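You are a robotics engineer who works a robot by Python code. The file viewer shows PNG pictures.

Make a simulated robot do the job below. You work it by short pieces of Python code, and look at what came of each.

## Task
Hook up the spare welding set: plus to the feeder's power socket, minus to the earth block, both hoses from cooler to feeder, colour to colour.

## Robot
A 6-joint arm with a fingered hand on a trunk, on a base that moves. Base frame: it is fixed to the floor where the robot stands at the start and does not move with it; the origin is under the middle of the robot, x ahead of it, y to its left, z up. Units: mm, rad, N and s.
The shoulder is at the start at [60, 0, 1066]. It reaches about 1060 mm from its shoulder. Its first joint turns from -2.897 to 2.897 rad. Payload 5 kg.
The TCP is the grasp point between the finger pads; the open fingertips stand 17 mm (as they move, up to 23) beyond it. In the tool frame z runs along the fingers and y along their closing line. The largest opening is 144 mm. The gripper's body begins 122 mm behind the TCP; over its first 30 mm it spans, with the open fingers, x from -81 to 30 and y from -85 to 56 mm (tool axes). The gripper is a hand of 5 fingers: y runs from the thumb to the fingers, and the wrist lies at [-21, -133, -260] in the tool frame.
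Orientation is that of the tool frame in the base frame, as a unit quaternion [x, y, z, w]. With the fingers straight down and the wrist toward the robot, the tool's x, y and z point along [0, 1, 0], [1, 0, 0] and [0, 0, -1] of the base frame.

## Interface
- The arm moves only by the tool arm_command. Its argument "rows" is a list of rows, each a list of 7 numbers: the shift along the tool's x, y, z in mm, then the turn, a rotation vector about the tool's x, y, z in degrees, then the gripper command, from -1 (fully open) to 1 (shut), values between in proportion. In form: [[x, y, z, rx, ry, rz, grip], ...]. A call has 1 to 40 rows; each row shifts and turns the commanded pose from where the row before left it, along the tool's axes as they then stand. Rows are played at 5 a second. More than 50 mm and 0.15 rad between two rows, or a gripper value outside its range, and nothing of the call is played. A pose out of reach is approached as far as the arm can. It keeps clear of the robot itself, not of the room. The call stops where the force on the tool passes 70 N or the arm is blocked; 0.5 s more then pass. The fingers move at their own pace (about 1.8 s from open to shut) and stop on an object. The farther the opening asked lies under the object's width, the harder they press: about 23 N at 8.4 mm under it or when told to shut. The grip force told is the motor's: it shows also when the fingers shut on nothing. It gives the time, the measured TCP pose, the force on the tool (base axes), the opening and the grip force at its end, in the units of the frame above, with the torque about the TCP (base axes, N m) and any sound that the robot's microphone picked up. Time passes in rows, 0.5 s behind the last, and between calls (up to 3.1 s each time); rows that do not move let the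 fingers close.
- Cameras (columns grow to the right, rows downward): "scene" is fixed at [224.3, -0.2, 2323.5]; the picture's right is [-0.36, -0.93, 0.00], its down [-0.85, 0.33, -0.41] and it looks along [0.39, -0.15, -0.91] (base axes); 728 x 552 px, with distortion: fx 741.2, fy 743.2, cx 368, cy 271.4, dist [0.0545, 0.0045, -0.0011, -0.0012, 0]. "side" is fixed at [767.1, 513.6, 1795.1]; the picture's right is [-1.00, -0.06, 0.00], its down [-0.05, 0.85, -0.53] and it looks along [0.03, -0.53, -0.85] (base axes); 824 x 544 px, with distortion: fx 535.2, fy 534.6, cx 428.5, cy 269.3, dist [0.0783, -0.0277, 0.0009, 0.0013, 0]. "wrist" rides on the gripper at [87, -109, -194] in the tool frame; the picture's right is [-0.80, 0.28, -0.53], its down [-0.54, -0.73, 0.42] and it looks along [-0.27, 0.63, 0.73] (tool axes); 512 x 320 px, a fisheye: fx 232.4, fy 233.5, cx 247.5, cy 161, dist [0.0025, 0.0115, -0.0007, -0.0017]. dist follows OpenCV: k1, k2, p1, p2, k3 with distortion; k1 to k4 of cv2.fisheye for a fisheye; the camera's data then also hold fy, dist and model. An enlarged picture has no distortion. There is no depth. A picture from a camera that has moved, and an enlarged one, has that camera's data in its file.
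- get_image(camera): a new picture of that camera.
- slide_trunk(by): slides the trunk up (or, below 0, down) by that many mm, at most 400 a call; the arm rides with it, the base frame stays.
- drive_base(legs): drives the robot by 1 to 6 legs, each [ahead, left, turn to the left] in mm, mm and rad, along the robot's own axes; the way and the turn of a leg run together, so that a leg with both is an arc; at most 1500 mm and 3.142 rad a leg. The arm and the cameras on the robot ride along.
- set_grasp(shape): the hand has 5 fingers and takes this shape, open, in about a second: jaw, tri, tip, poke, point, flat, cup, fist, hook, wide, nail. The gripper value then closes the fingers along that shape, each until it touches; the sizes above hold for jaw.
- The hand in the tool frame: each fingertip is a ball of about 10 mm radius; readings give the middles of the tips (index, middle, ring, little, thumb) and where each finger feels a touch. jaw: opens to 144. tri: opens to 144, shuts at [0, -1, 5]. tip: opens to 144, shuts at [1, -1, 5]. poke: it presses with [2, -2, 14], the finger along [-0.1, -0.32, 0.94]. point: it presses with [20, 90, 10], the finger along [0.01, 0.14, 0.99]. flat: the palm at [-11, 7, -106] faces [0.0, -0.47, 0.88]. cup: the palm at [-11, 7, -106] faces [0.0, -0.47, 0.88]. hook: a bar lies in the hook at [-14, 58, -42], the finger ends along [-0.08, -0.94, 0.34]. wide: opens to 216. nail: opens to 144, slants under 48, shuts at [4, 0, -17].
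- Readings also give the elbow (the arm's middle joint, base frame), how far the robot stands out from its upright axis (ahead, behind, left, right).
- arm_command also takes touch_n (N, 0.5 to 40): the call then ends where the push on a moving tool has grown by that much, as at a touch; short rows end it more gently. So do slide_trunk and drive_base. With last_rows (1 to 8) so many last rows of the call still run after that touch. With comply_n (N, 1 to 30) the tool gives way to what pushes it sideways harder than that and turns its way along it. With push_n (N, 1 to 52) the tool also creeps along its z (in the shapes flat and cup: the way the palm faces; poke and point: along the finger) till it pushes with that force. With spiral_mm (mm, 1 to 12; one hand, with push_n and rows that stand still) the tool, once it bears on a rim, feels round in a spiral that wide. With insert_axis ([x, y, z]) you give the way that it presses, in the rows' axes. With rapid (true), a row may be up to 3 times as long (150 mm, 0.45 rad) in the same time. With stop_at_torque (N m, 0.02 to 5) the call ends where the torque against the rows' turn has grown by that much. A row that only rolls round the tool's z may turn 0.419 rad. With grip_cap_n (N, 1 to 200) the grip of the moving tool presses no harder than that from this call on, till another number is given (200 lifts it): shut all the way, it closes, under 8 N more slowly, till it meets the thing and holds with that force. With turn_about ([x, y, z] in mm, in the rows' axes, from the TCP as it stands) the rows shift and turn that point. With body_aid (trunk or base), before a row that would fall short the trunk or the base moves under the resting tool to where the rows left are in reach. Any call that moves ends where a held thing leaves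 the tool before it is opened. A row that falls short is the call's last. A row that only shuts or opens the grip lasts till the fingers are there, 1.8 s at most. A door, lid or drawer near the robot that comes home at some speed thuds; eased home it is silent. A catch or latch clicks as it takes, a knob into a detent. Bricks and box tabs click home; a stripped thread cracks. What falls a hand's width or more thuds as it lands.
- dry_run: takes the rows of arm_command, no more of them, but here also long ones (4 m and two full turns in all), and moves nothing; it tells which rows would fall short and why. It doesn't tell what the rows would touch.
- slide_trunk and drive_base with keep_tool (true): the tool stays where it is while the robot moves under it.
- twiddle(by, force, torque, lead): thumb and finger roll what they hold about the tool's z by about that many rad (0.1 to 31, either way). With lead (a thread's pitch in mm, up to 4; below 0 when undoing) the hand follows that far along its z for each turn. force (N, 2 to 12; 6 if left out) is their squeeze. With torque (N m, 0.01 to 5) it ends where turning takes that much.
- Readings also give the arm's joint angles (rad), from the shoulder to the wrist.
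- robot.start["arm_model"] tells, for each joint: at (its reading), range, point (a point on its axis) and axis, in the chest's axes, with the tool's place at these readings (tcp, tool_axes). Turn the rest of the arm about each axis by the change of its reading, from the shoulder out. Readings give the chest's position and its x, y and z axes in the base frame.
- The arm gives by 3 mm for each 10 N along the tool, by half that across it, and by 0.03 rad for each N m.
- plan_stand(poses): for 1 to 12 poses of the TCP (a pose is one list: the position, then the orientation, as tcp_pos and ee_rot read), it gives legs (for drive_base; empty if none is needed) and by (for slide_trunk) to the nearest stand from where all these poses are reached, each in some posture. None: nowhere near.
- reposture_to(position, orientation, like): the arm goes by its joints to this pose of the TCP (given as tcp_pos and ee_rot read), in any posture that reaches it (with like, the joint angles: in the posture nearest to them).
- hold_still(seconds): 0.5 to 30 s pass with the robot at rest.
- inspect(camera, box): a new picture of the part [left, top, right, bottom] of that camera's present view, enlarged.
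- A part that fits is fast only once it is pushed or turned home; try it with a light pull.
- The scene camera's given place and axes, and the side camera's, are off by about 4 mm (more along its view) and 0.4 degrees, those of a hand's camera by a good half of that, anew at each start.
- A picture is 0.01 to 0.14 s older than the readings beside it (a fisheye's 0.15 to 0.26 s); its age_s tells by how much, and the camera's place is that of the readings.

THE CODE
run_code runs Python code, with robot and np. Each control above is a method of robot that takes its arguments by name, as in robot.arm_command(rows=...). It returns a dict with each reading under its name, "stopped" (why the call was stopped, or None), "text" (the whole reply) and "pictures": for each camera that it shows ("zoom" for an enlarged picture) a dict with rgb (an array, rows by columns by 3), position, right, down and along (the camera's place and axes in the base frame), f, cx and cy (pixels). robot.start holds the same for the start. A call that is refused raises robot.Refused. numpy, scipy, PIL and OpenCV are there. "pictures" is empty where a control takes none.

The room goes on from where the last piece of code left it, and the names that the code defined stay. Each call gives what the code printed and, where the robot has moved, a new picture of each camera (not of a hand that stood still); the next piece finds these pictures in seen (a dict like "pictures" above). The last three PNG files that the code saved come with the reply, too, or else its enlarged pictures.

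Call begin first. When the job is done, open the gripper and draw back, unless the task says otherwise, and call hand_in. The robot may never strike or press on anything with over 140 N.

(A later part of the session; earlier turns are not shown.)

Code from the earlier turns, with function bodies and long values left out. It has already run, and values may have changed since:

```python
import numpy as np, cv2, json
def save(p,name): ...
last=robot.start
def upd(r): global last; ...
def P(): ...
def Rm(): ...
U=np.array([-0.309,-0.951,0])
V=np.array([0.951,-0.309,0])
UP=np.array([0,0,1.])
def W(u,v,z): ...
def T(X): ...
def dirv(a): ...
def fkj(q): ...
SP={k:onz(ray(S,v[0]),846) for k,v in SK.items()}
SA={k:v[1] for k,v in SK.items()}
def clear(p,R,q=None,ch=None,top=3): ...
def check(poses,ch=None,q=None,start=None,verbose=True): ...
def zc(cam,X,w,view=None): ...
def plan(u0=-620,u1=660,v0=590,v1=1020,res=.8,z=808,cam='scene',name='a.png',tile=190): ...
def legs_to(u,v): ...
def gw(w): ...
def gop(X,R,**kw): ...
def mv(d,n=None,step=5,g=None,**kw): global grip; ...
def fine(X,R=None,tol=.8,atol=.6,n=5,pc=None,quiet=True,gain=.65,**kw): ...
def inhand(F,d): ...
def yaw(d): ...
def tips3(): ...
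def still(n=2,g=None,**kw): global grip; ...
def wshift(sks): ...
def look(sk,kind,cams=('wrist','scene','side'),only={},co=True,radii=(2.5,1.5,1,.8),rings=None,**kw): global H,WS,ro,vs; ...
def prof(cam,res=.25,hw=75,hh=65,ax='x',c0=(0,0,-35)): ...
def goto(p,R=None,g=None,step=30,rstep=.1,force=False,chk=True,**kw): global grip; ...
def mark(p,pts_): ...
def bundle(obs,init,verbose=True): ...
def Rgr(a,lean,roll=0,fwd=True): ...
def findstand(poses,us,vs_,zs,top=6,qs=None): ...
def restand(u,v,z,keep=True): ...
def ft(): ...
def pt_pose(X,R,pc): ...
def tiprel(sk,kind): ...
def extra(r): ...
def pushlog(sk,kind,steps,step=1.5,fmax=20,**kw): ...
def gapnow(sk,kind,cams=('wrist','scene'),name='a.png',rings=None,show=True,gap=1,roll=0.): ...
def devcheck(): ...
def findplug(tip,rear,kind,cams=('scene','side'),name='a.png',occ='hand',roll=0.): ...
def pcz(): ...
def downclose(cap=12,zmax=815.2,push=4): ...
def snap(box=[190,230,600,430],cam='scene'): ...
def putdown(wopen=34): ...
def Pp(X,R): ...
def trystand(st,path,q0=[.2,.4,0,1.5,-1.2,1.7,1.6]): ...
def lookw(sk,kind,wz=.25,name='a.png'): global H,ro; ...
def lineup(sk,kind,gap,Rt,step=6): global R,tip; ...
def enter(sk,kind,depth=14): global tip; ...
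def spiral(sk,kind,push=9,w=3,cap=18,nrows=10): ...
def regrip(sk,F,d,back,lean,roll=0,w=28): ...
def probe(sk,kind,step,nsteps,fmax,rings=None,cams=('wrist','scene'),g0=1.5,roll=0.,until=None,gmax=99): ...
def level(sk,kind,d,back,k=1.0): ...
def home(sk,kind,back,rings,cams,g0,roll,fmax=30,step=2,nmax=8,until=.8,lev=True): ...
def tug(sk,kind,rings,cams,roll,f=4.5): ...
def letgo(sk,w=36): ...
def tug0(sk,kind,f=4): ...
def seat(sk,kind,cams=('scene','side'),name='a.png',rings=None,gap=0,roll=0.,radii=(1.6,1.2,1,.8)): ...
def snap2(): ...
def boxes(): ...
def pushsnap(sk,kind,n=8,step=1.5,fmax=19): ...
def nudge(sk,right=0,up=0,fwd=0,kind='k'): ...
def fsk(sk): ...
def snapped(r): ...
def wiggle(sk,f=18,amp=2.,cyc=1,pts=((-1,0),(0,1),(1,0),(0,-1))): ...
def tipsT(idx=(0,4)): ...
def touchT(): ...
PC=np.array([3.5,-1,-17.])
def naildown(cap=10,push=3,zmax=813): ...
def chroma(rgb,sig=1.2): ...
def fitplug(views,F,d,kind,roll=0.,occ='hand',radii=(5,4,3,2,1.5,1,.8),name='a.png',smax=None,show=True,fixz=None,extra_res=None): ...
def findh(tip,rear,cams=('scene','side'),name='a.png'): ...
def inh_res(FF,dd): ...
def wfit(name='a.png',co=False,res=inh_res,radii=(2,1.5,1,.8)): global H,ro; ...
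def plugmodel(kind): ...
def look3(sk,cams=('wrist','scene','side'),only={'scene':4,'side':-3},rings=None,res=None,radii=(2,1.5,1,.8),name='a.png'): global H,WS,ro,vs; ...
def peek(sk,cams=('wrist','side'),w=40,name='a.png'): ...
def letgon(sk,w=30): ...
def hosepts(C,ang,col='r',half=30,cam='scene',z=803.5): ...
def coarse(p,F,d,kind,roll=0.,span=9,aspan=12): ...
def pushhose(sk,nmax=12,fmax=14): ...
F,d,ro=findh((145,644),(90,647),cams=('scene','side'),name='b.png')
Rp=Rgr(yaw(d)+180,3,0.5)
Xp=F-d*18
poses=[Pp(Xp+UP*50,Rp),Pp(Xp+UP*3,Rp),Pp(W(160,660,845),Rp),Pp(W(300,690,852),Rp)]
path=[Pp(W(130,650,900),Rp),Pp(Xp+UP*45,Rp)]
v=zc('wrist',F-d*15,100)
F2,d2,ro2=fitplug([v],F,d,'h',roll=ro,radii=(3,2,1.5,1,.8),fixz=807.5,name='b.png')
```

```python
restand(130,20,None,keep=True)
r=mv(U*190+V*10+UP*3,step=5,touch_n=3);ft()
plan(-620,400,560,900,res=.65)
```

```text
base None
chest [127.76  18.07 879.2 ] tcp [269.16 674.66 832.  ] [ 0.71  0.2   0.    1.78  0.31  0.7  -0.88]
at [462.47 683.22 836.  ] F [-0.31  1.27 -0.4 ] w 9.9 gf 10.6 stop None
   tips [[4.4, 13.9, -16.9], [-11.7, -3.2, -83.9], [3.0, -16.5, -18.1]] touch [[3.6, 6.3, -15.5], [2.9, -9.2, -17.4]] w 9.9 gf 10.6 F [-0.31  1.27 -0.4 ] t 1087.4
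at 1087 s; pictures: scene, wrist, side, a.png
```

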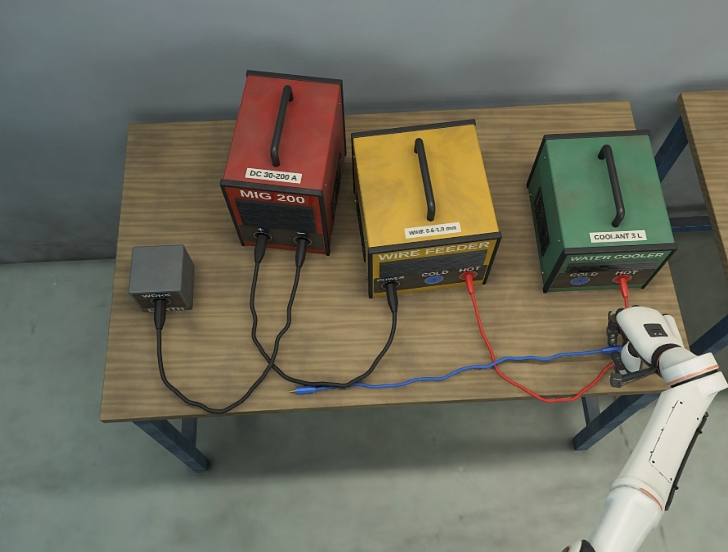

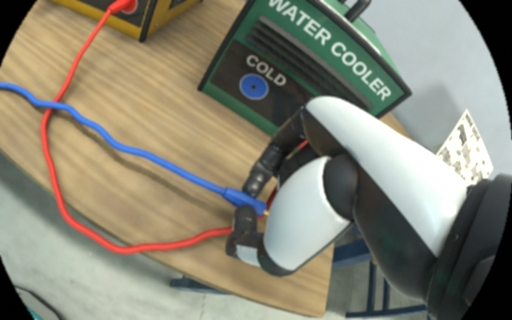

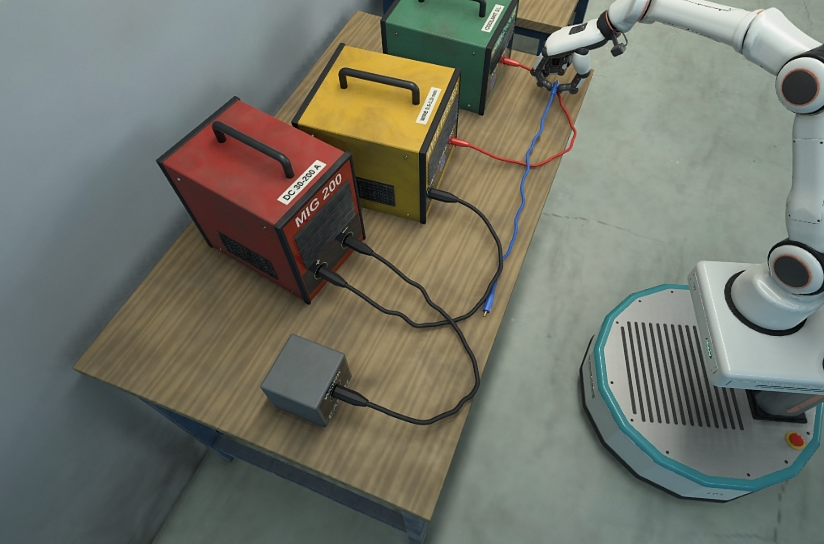

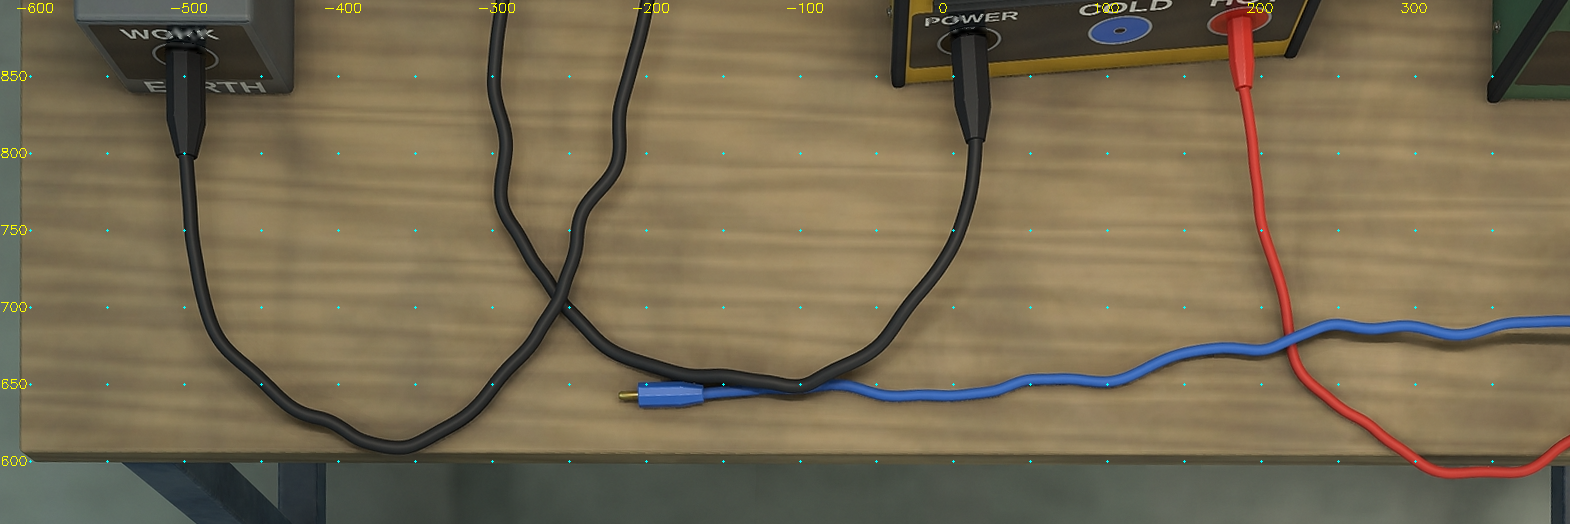

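```python
restand(330,20,None,keep=True)
r=mv(U*130+V*3,step=6,touch_n=3)
restand(420,40,900,keep=True)
r=mv(U*135+V*12-UP*8,step=6,touch_n=3);ft()
plan(-200,660,540,900,res=.6)
```

```text
base None
chest [330.84  23.07 878.9 ] tcp [461.15 685.   836.2 ] [ 0.68  0.2   0.    1.77  0.29  0.7  -0.84]
at [592.25 687.64 836.3 ] F [-1.27 -0.31  0.4 ] w 9.8 gf 10.6 stop None
trunk None
base None
chest [422.18  40.97 897.4 ] tcp [590.94 686.17 836.5 ] [ 0.77  0.22  0.    1.8   0.38  0.7  -0.99]
at [726.91 697.75 827.5 ] F [ 0.    0.32 -0.5 ] w 9.6 gf 9.8 stop None
   tips [[4.4, 13.9, -16.9], [-11.7, -3.2, -83.9], [2.1, -17.2, -18.4]] touch [[3.9, 5.7, -15.6], [2.6, -8.6, -16.6]] w 9.6 gf 9.8 F [ 0.    0.32 -0.5 ] t 1107.0
at 1107 s; pictures: scene, wrist, side, a.png
```

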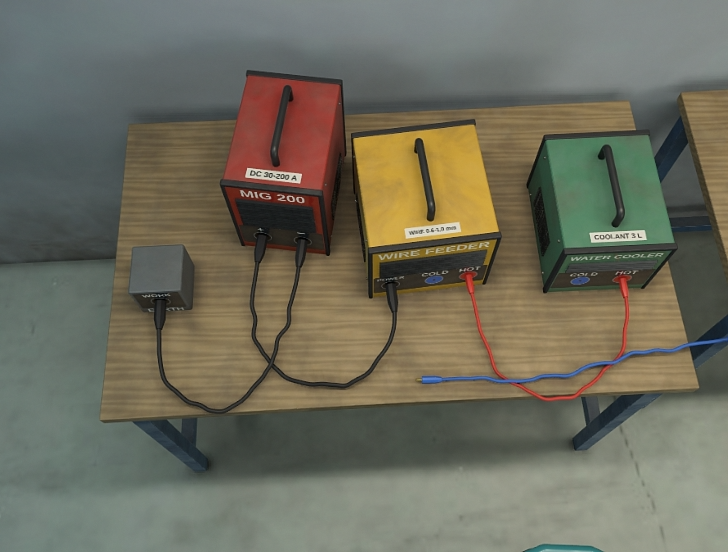

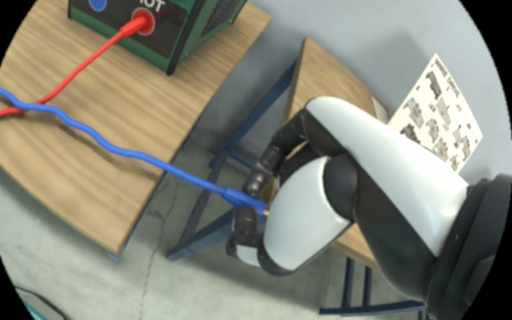

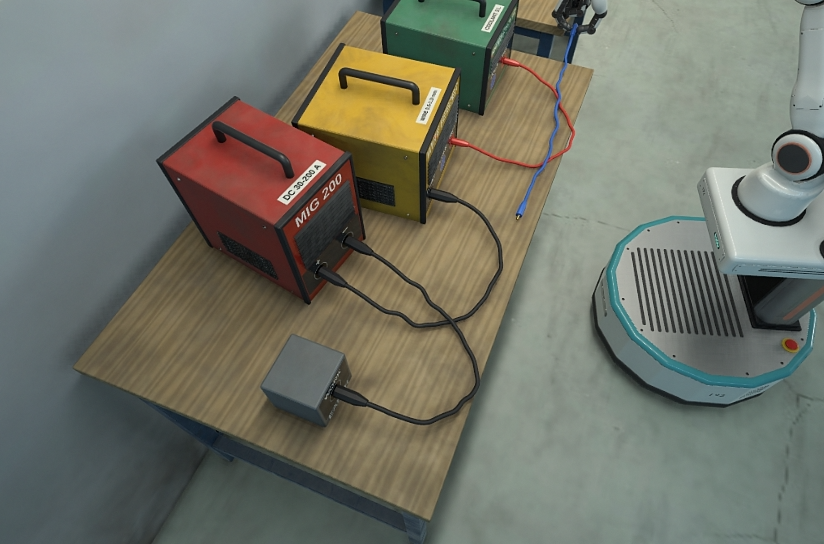

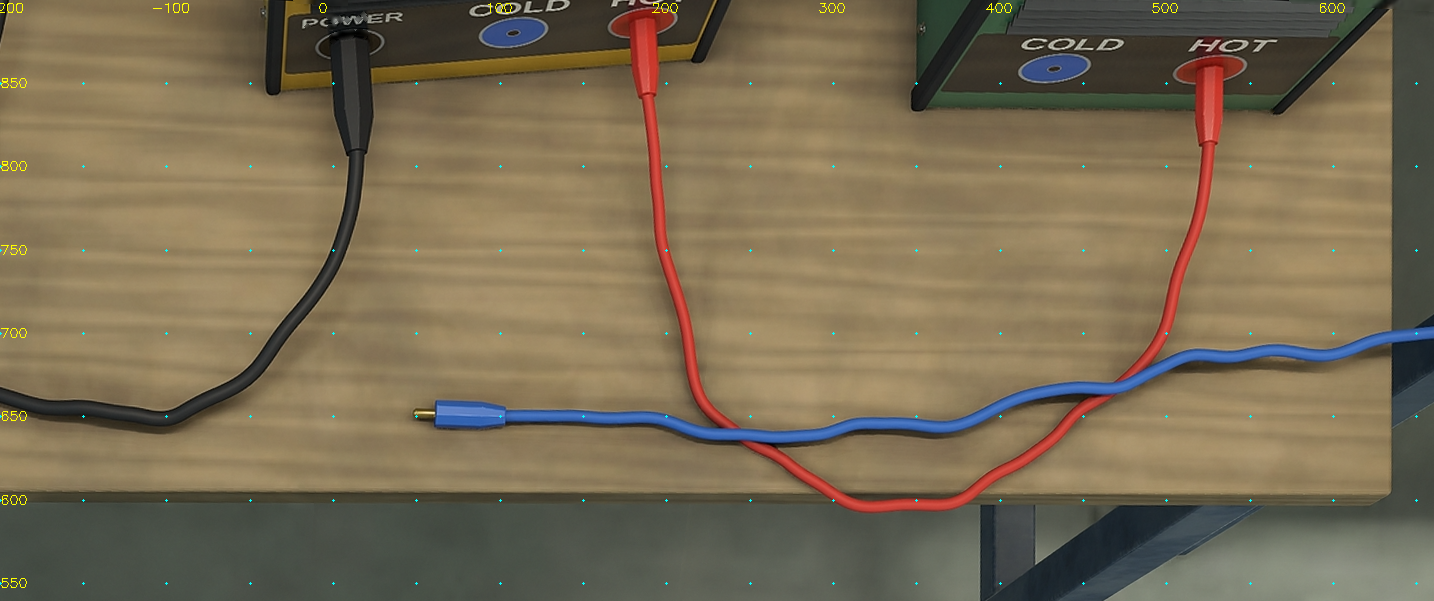

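```python
path=[Pp(W(705,712,840),Rgr(200,3,0)),Pp(W(665,728,836),Rgr(218,3,0))]
print(check(path))
for p,R_ in path: goto(p,R_,step=5,rstep=.05)
ft();plan(-100,660,500,900,res=.55)
```

```text
to [707. 714. 823.] smin 0.31 marg 0.91 err 0.1 (49, 'idxD', 'table') [ 0.96  0.59  0.    1.3   0.34  1.2  -1.6 ]
  to [666. 730. 819.] smin 0.28 marg 1.04 err 0.0 (34, 'idxD', 'table') [ 0.91  0.69  0.    1.14  0.26  1.45 -1.87]
True
at [706.87 715.42 823.6 ] err [-0.16  1.68  0.76] aerr [ 0.22 -0.01 -0.38] F [ 0.32 -0.   -1.  ] w 9.6 gf 9.7
at [665.36 730.22 819.8 ] err [-1.   -0.09  0.96] aerr [-0.45 -0.1   0.31] F [ 0.88 -1.08  0.5 ] w 9.6 gf 9.4
   tips [[4.4, 13.9, -16.9], [-11.7, -3.2, -83.9], [3.0, -17.2, -18.6]] touch [[3.7, 5.7, -16.1], [2.9, -9.1, -17.4]] w 9.6 gf 9.4 F [ 0.88 -1.08  0.5 ] t 1111.1
at 1111 s; pictures: scene, wrist, side, a.png
```

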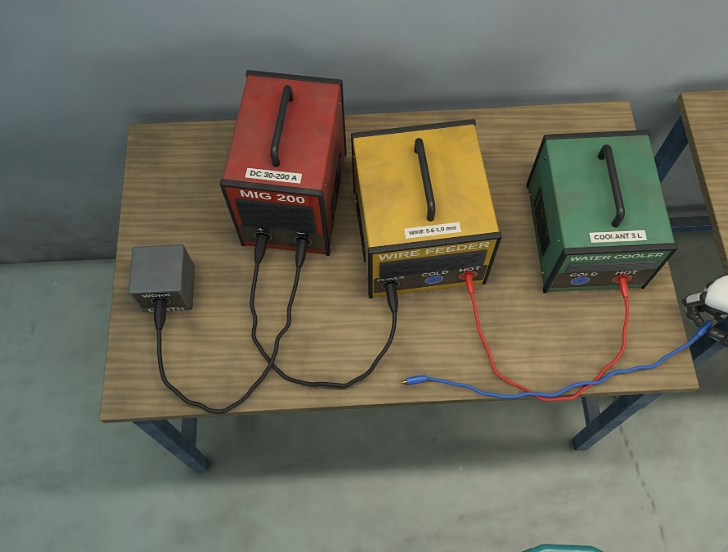

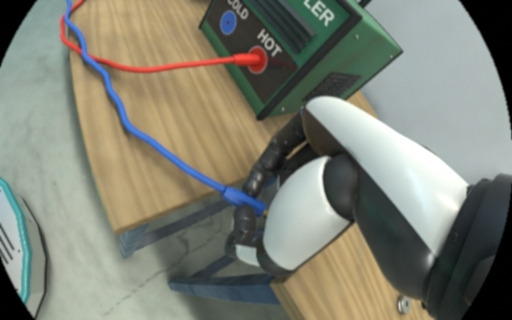

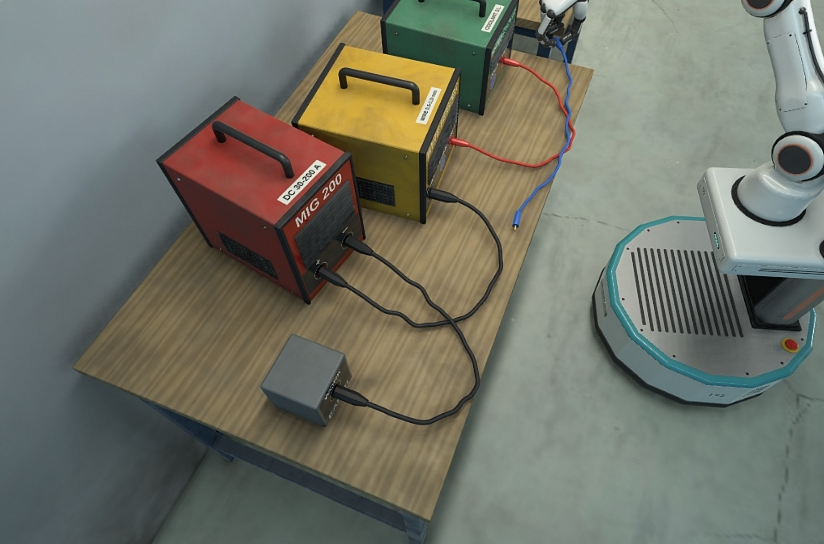

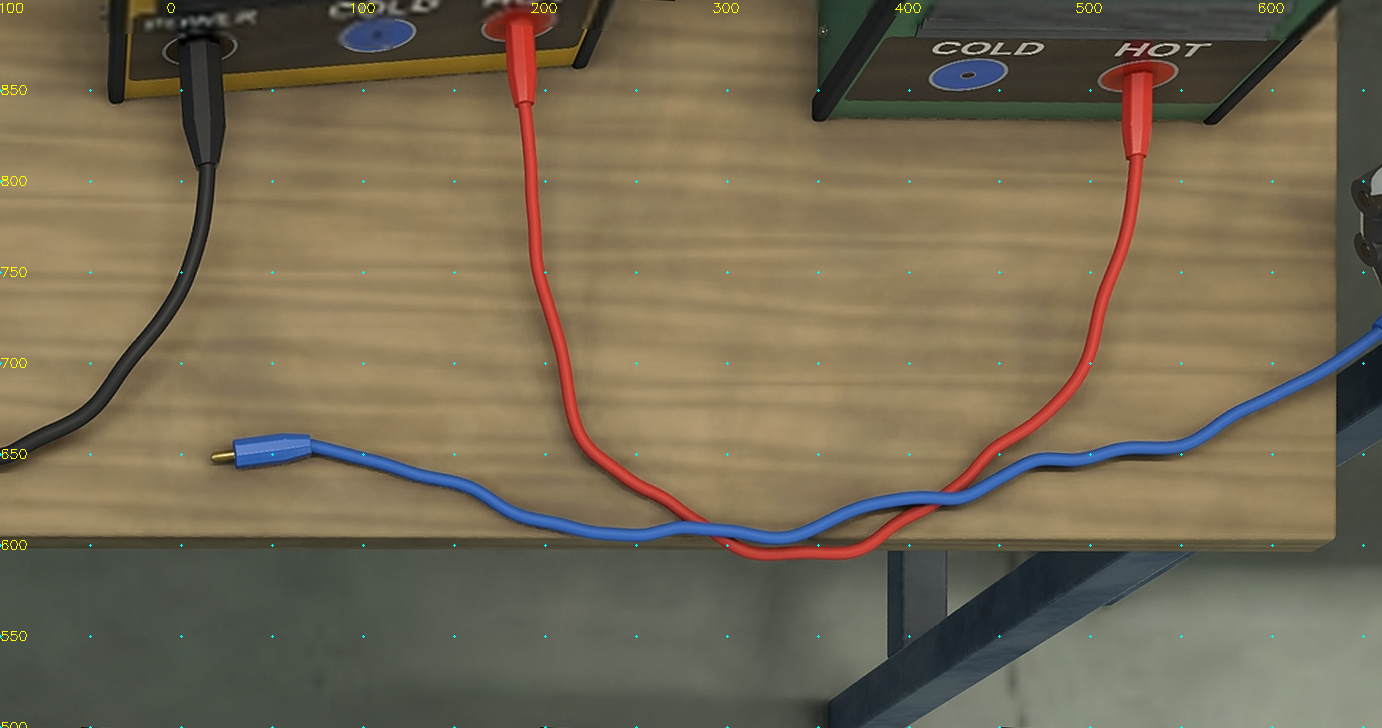

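```python
gop(W(635,748,830),Rgr(217,3,0),step=4,rstep=.05)
gop(W(603,748,824),Rgr(217,3,0),step=4,rstep=.05)
plan(-100,660,500,900,res=.55)
```

```text
at [638.35 749.94 812.5 ] err [ 1.95 -0.34 -0.34] aerr [0.32 0.12 0.3 ] F [ 0.19 -0.25 -1.  ] w 9.6 gf 10.1
at [603.45 751.21 806.1 ] err [-0.96  0.93 -0.74] aerr [ 0.2   0.15 -0.2 ] F [ 0.15 -0.79 -0.7 ] w 9.6 gf 10.2
at 1115 s; pictures: scene, wrist, side, a.png
```

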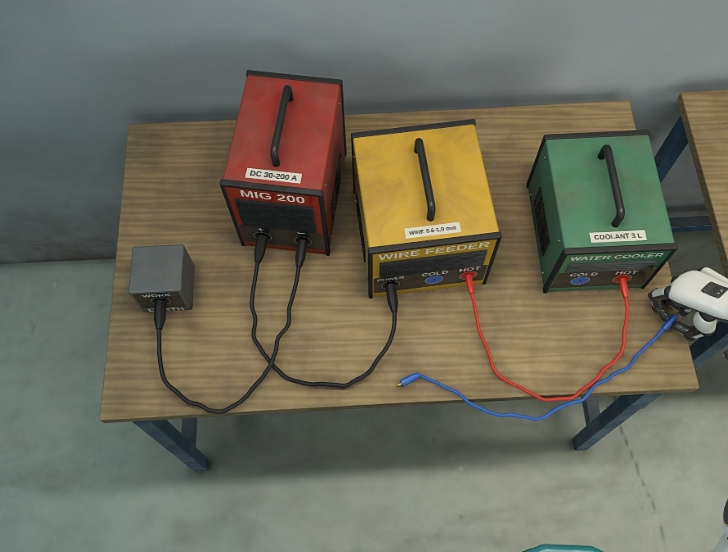

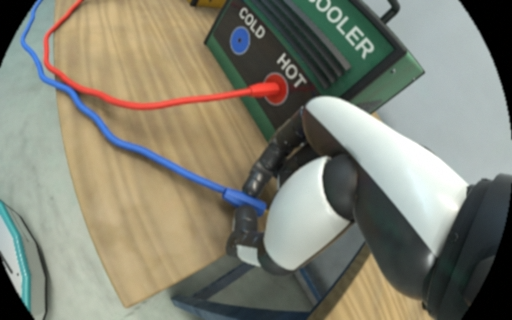

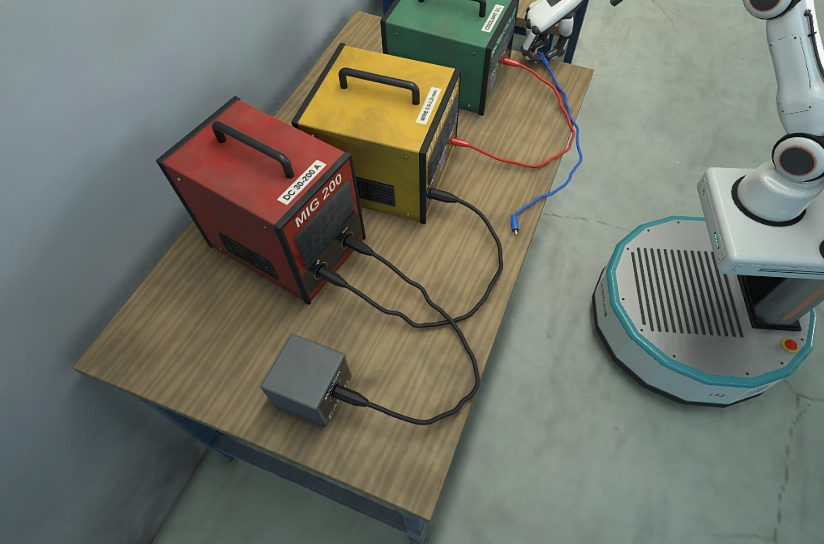

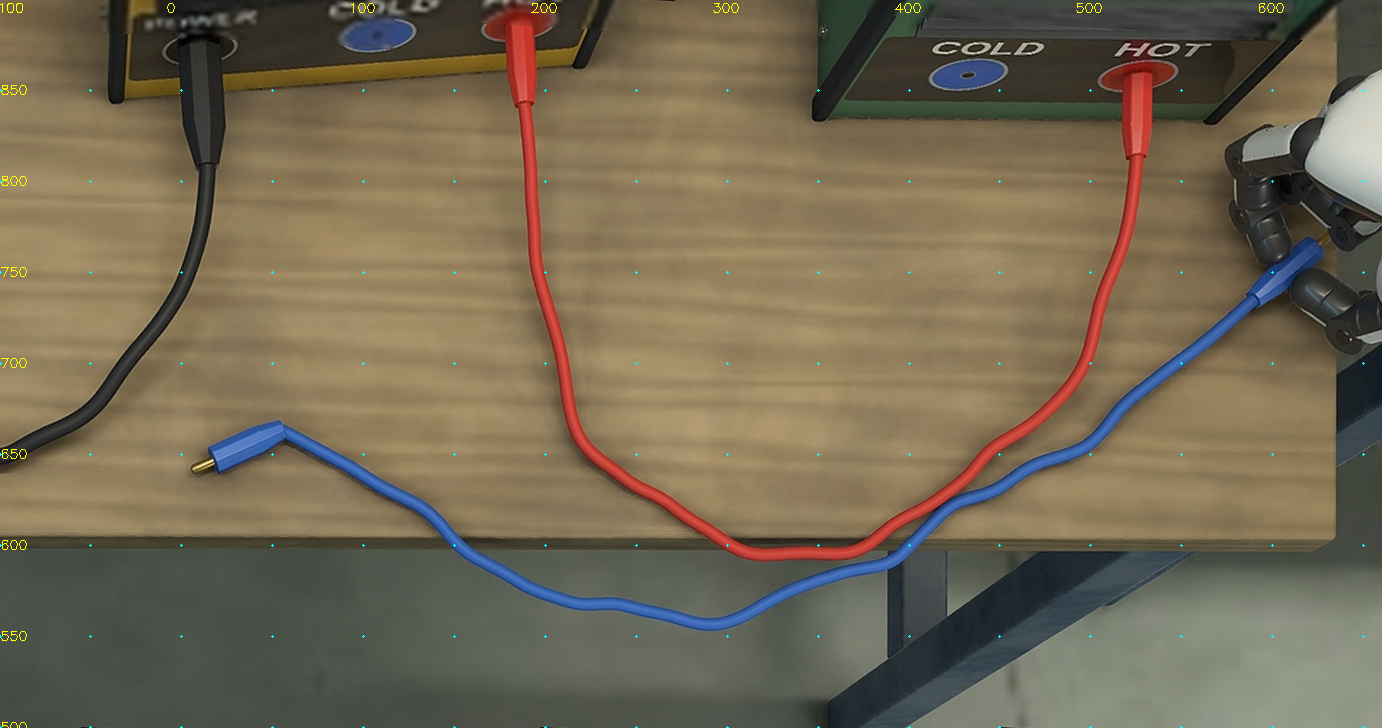

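```python
ims=putdown(30);print(touchT())
mv(UP*1.5,step=1);still(3,gw(42));ims.append(zc('wrist',P()+Rm()@PC,130)['rgb'])
save(np.hstack([cv2.resize(i,(450,450)) for i in ims]),'a.png')
```

```text
at [603.73 750.36 792.5 ] F [0.04 1.17 1.7 ] w 10.1 gf 9.8 stop stopped in row 8: the force on the tool changed by as much as was asked; the commanded pose now lies on the row's line, as far along as the tool got
   tips [[5.3, 13.0, -16.6], [-11.7, -3.2, -83.9], [2.3, -16.9, -17.4]] touch [[3.6, 5.8, -16.6], [3.4, -8.2, -17.1]] w 10.1 gf 9.8 F [0.04 1.17 1.7 ] t 1117.7
   tips [[4.2, 22.7, -18.5], [-12.0, -6.5, -71.2], [4.8, -20.1, -20.3]] touch [] w 30.4 gf 0.0 F [ 0.12 -0.38 -0.5 ] t 1121.1
[]
at [602.81 750.9  795.4 ] F [0.29 0.09 1.5 ] w 29.7 gf 0.1 stop None
at 1123 s; pictures: scene, wrist, side, a.png
```

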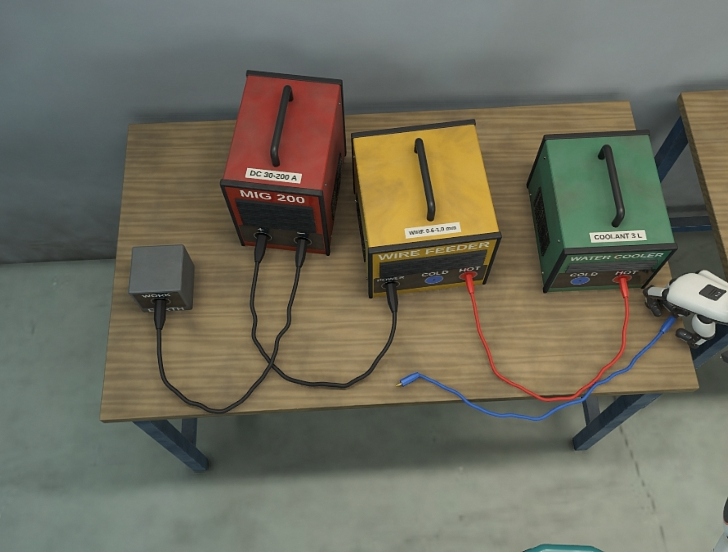

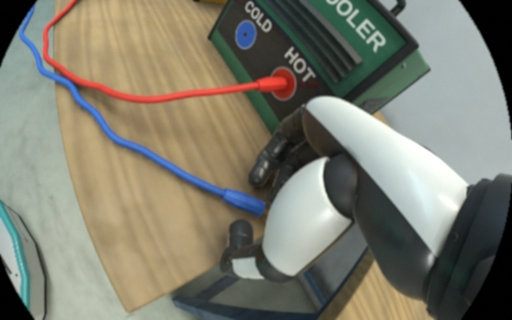

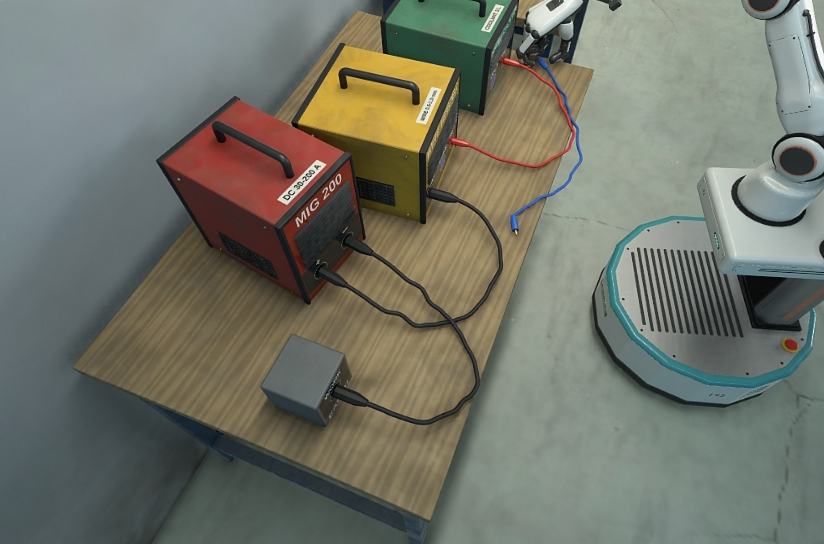

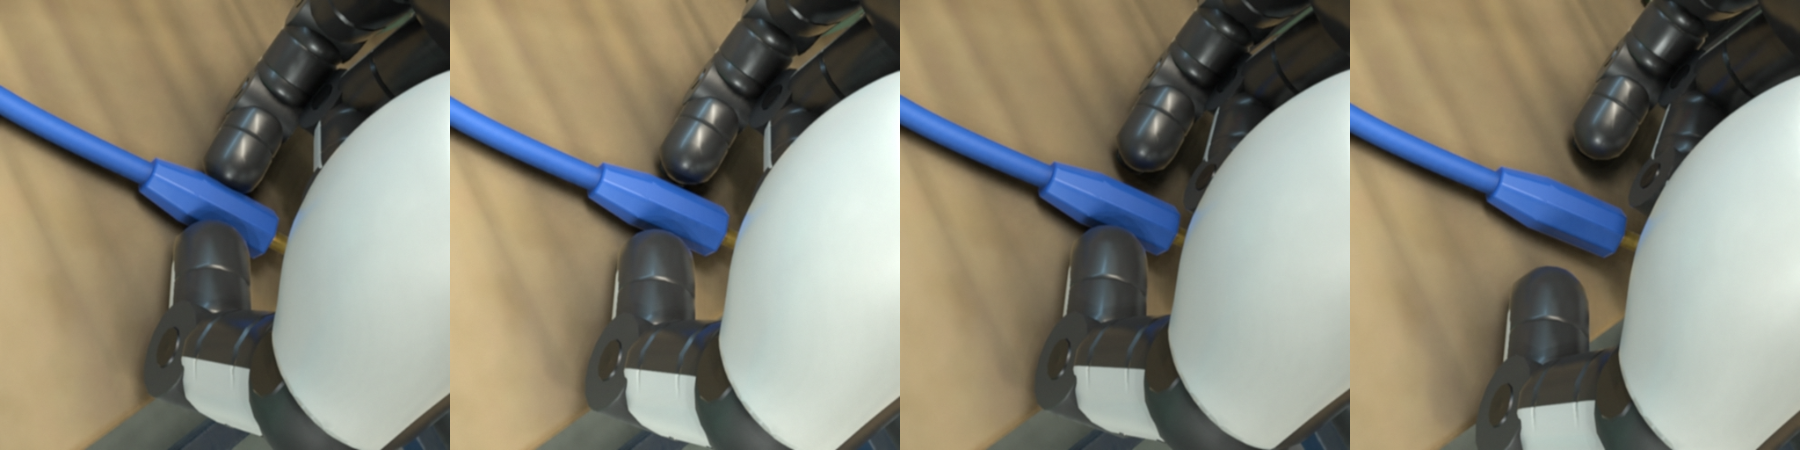

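```python
mv(UP*35,step=7);gop(W(560,660,960),Rgr(195,3,0),step=20)
sk='fcold';a=SA[sk];n_=dirv(a);e_=dirv(a-90)
F,d,ro=findh((6,641),(56,664),cams=('scene','side'))
Rp=Rgr(yaw(d),24,0.5);Xp=F-d*22
poses=[Pp(Xp+UP*50,Rp),Pp(Xp+UP*3,Rp),Pp(W(55,675,830),Rgr(190,18,0)),Pp(W(75,710,840),Rgr(155,14,0)),Pp(W(95,745,848),Rgr(120,16,0)),Pp(SP[sk]-n_*70,Rgr(a,22,0)),Pp(SP[sk]-n_*19,Rgr(a,20,0))]
for p,R_ in poses: print(clear(p,R_))
res=findstand(poses,[-300,-200,-100,0,100],[-60,0,60],[840,900],qs=last['joint angles'],top=8)
```

```text
at [605.56 750.22 829.6 ] F [ 0.19 -0.25 -0.2 ] w 40.5 gf 0.0 stop None
at [560.21 661.67 943.7 ] err [-1.99  0.11  0.86] aerr [ 0.2  -0.11 -0.  ] F [0.19 0.06 0.8 ] w 40.5 gf 0.1
fit F [ 17.13 646.51 808.09] yaw -155.6 pitch -0.2 roll -13.2 good 0.97
[(56, 'thI', 'table'), (115, 'litK', 'feedg'), (120, 'litK', 'feed')]
[(9, 'thI', 'table'), (120, 'litK', 'feed'), (120, 'litK', 'feedg')]
[(28, 'thI', 'table'), (101, 'idxP', 'feedg'), (103, 'idxP', 'feed')]
[(38, 'idxD', 'table'), (75, 'idxP', 'feedg'), (79, 'idxP', 'feed')]
[(46, 'idxD', 'table'), (70, 'idxP', 'feedg'), (75, 'idxP', 'feed')]
[(41, 'cam', 'feedg'), (46, 'cam', 'feed'), (58, 'thI', 'table')]
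[(7, 'idxP', 'feedg'), (9, 'idxD', 'feed'), (58, 'thI', 'table')]
(0.25, 0.25, 0.67, -200, 60, 840, (232, 'fore', 'coolg'))
(0.23, 0.23, 0.87, -300, 60, 900, (232, 'fore', 'coolg'))
(0.23, 0.23, 0.61, 0, 0, 840, (232, 'fore', 'coolg'))
(0.23, 0.23, 0.54, -100, 60, 840, (232, 'fore', 'coolg'))
(0.22, 0.22, 0.86, -200, 0, 900, (232, 'fore', 'coolg'))
(0.22, 0.22, 0.69, -100, 0, 840, (232, 'fore', 'coolg'))
(0.22, 0.22, 0.57, 100, 0, 840, (232, 'fore', 'coolg'))
(0.22, 0.22, 0.45, 0, 60, 840, (232, 'fore', 'coolg'))
at 1127 s; pictures: scene, wrist, side, a.png
```

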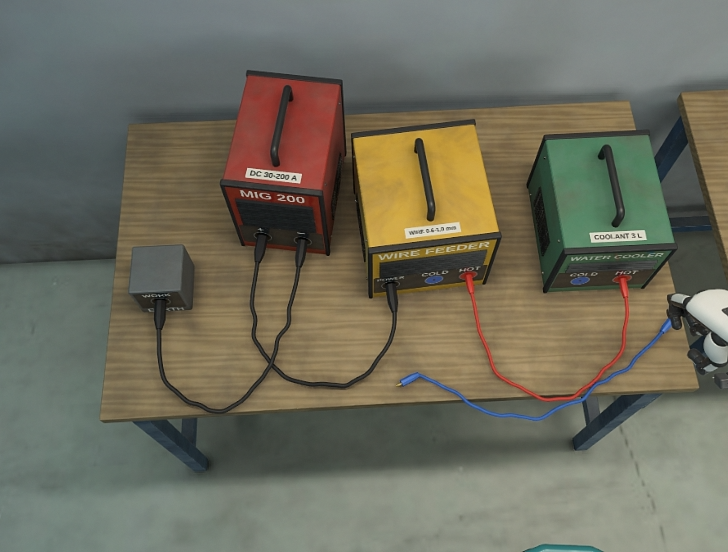

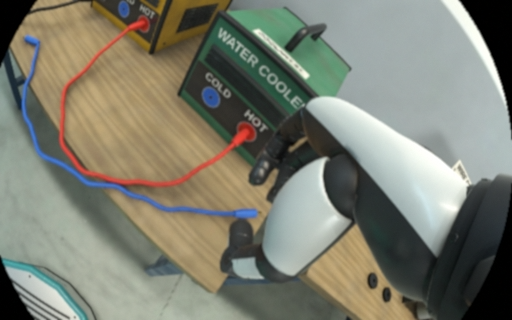

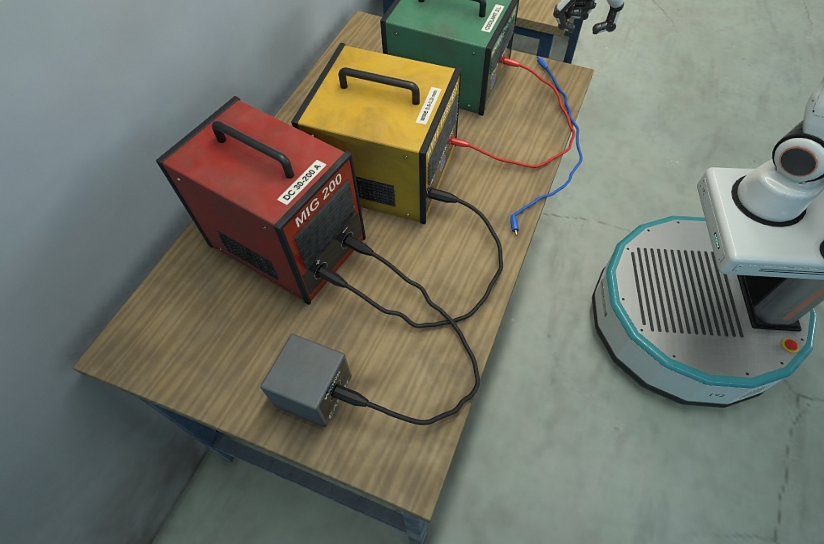

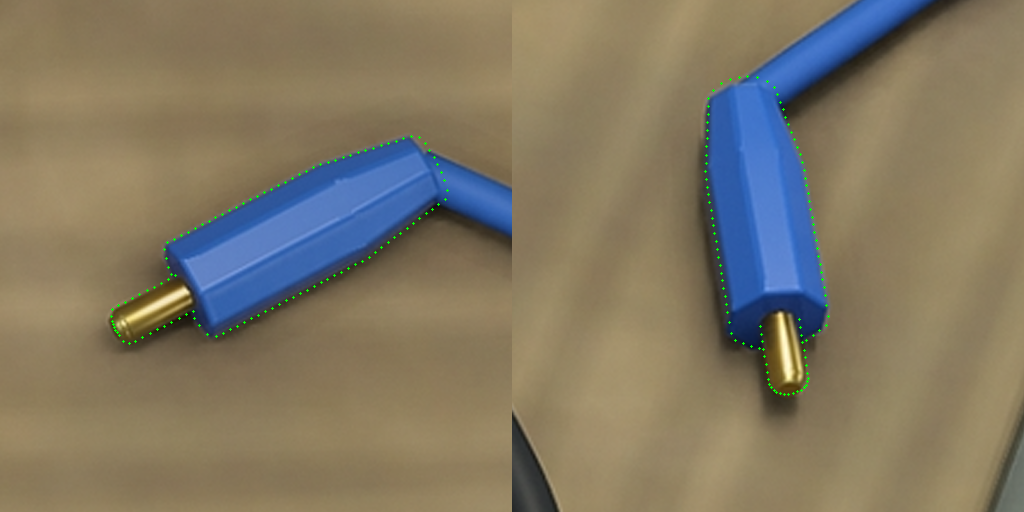

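```python
r=upd(robot.drive_base(legs=legs_to(-50,10)));print(r['stopped'],T(last['chest position']),T(P()))
restand(None,None,850,keep=True)
path=[Pp(Xp+UP*90,Rgr(200,15,0)),Pp(Xp+UP*45,Rp)];print(check(path))
for p,R_ in path: goto(p,R_,step=25,g=gw(30))
fine(Xp+UP*22,Rp,n=3);upd(robot.hold_still(seconds=.5))
v=zc('wrist',F-d*15,100)
F2,d2,ro2=fitplug([v],F,d,'h',roll=ro,radii=(3,2,1.5,1,.8),fixz=807.7)
print(T(F2-F),tipsT(),T(F2-d2*22))
```

```text
None [-41.32  10.02 898.7 ] [ 92.28 630.44 944.6 ]
trunk None
chest [-41.93   8.35 850.8 ] tcp [ 92.41 630.69 945.1 ] [ 0.78  0.13  0.    1.52  0.17  1.25 -1.22]
  to [ 36. 656. 881.] smin 0.36 marg 0.60 err 0.0 (97, 'idxD', 'table') [ 0.74  0.28  0.    1.52  0.33  1.3  -1.29]
  to [ 33. 655. 836.] smin 0.36 marg 0.82 err 0.1 (51, 'thI', 'table') [ 0.79  0.42  0.    1.47  0.4   1.44 -1.45]
True
at [ 35.74 654.65 879.2 ] err [-0.12 -1.55 -1.65] aerr [-0.28 -0.06  0.16] F [0.22 0.28 1.4 ] w 29.6 gf 0.1
at [ 33.   656.28 837.2 ] err [-0.3   1.16  0.97] aerr [ 0.11  0.03 -0.44] F [-0.09  0.92  0.9 ] w 29.6 gf 0.1
fine: err [ 1.19 -1.15  0.37] aerr [ 0.12  0.06 -0.36] F [0.95 0.31 0.2 ] n 2
fit F [ 16.47 647.57 807.73] yaw -155.1 pitch -0.1 roll 9.1 good 1.00
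[-0.66  1.06 -0.37] [array([ 28.1, 678. , 829.6]), array([ 49.5, 631.9, 830.5])] [ 36.43 656.82 807.78]
at 1136 s; pictures: scene, wrist, side, a.png
```

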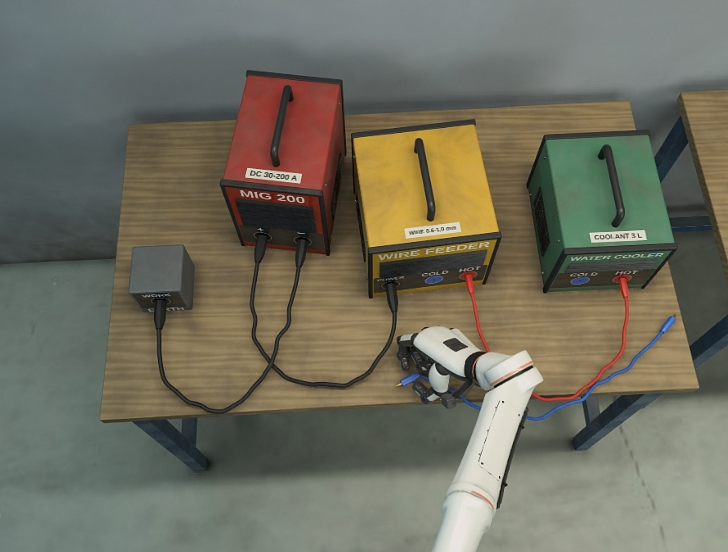

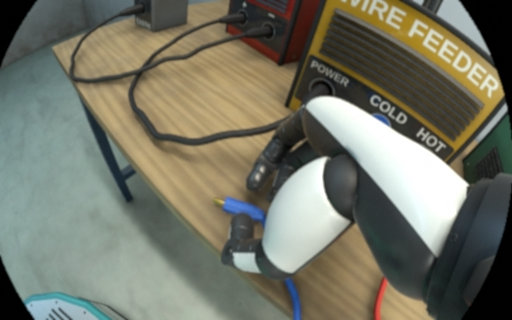

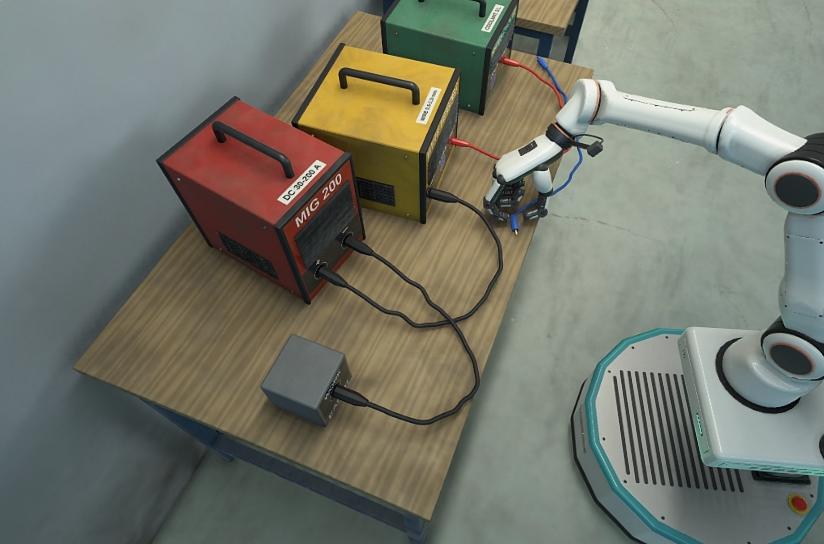

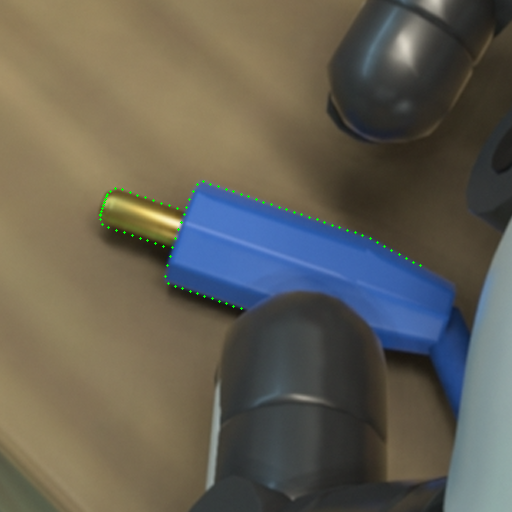

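```python
F,d,ro=F2,d2,ro2
mv(-U*1.2+V*1.2,step=1)
if naildown(cap=12):
    H=inhand(F,d);print(H)
    mv(UP*15,step=3);ft();H=(np.array([22.5,-2.5,-4.]),np.array([np.cos(.42),0,np.sin(.42)]));ro=0.;wfit(co=True)
```

```text
at [ 32.23 655.4  813.1 ] F [0.42 0.66 0.8 ] w 29.6 gf 0.0 stop None
at [ 32.66 657.33 795.2 ] F [ 0.76 -0.07  1.1 ] w 30.2 gf 0.1 stop stopped in row 12: the force on the tool changed by as much as was asked; the commanded pose now lies on the row's line, as far along as the tool got
[array([ 25.3, 682.9, 811.4]), array([ 47.5, 635.3, 812.3])] [(4, array([ 45.5, 641.7, 800.5]), [-2.7, -19.4, -7.1])]
pinch z 812.1 [array([ 25.8, 682.6, 811.5]), array([ 47.2, 635.4, 812.3])]
[array([ 29.6, 667.4, 810.7]), array([ 43.4, 639.8, 812.1])] [(0, array([ 33.3, 661.4, 810.8]), [3.9, 5.3, -17.1]), (4, array([ 40.9, 645.7, 808.6]), [2.6, -12.2, -15.4])] None w 10.1 gf 12.6
(array([21.92, -0.53, -5.9 ]), array([ 0.91, -0.01,  0.41]))
at [ 31.76 656.2  807.8 ] F [ 0.5  -0.26 -0.5 ] w 8.5 gf 5.5 stop None
   tips [[4.1, 13.4, -16.5], [-12.1, -3.5, -83.1], [3.1, -19.4, -17.5]] touch [[4.0, 5.3, -16.1], [3.0, -9.5, -14.9]] w 8.5 gf 5.5 F [ 0.5  -0.26 -0.5 ] t 1142.9
fit F [ 17.01 645.82 817.49] yaw -153.7 pitch -2.0 roll -0.1 good 1.00
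  H [20.28 -3.17 -1.66] yaw/pitch in hand [-2.25 25.8 ] pinch back 21.7 axis off pinch [-2.83  0.68  5.9 ] gf 5.0
at 1143 s; pictures: scene, wrist, side, a.png
```

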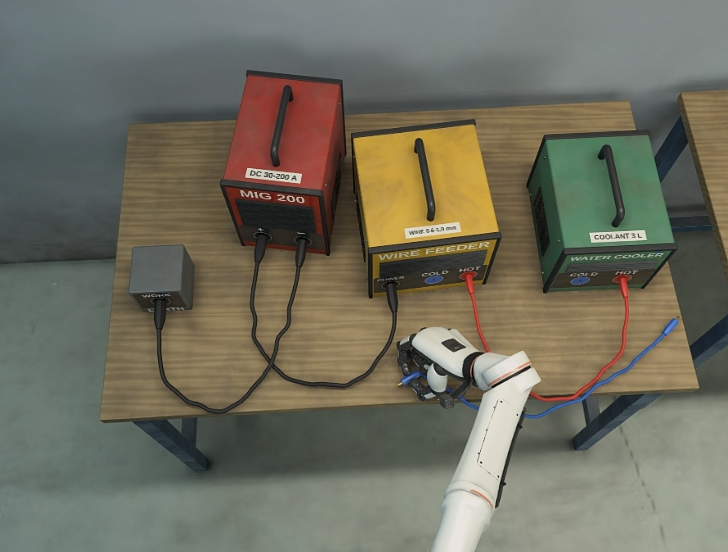

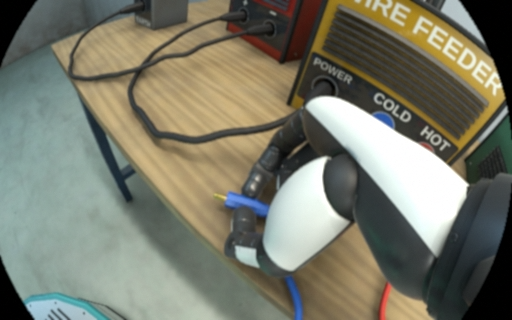

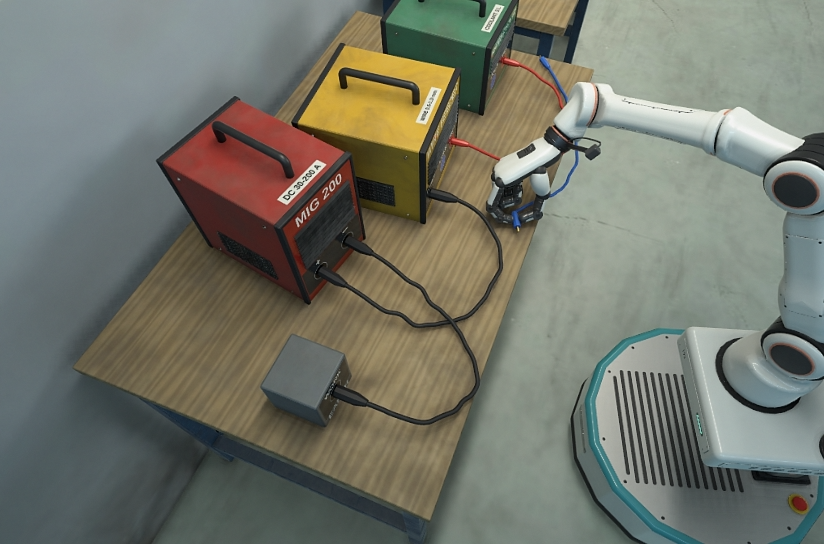

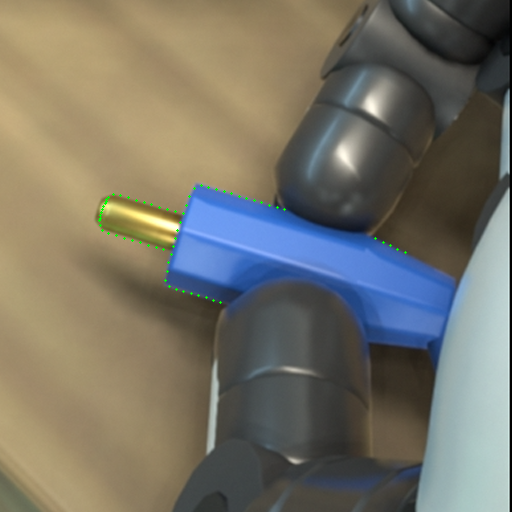

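```python
path=[Pp(W(45,690,830),Rgr(185,18,0)),Pp(W(65,725,838),Rgr(155,15,0))]
print(check(path))
for p,R_ in path: goto(p,R_,step=6,rstep=.06);ft()
plan(-100,660,500,900,res=.55)
```

```text
to [ 43. 691. 813.] smin 0.33 marg 0.73 err 0.1 (26, 'thI', 'table') [ 0.72  0.33  0.    1.63  0.48  0.97 -1.06]
  to [ 64. 726. 821.] smin 0.24 marg 0.66 err 0.3 (31, 'idxD', 'table') [ 0.6   0.26  0.    1.69  0.08  0.6  -0.08]
True
at [ 41.6  689.36 811.5 ] err [-1.39 -1.39 -1.25] aerr [0.08 0.36 0.48] F [ 0.66 -0.42 -0.4 ] w 8.7 gf 5.2
   tips [[4.1, 13.4, -16.5], [-12.1, -3.5, -83.1], [3.1, -19.4, -17.5]] touch [[4.0, 5.4, -16.1], [3.0, -10.4, -15.1]] w 8.7 gf 5.2 F [ 0.66 -0.42 -0.4 ] t 1145.2
at [ 64.24 726.78 822.9 ] err [-0.25  0.53  2.23] aerr [-0.11 -0.04 -0.42] F [ 0.19  0.06 -0.3 ] w 6.6 gf 5.4
   tips [[5.4, 12.6, -15.1], [-12.1, -3.5, -83.1], [3.4, -16.6, -18.0]] touch [[4.0, 3.9, -14.2], [4.0, -9.6, -11.8]] w 6.6 gf 5.4 F [ 0.19  0.06 -0.3 ] t 1147.5
at 1148 s; pictures: scene, wrist, side, a.png
```

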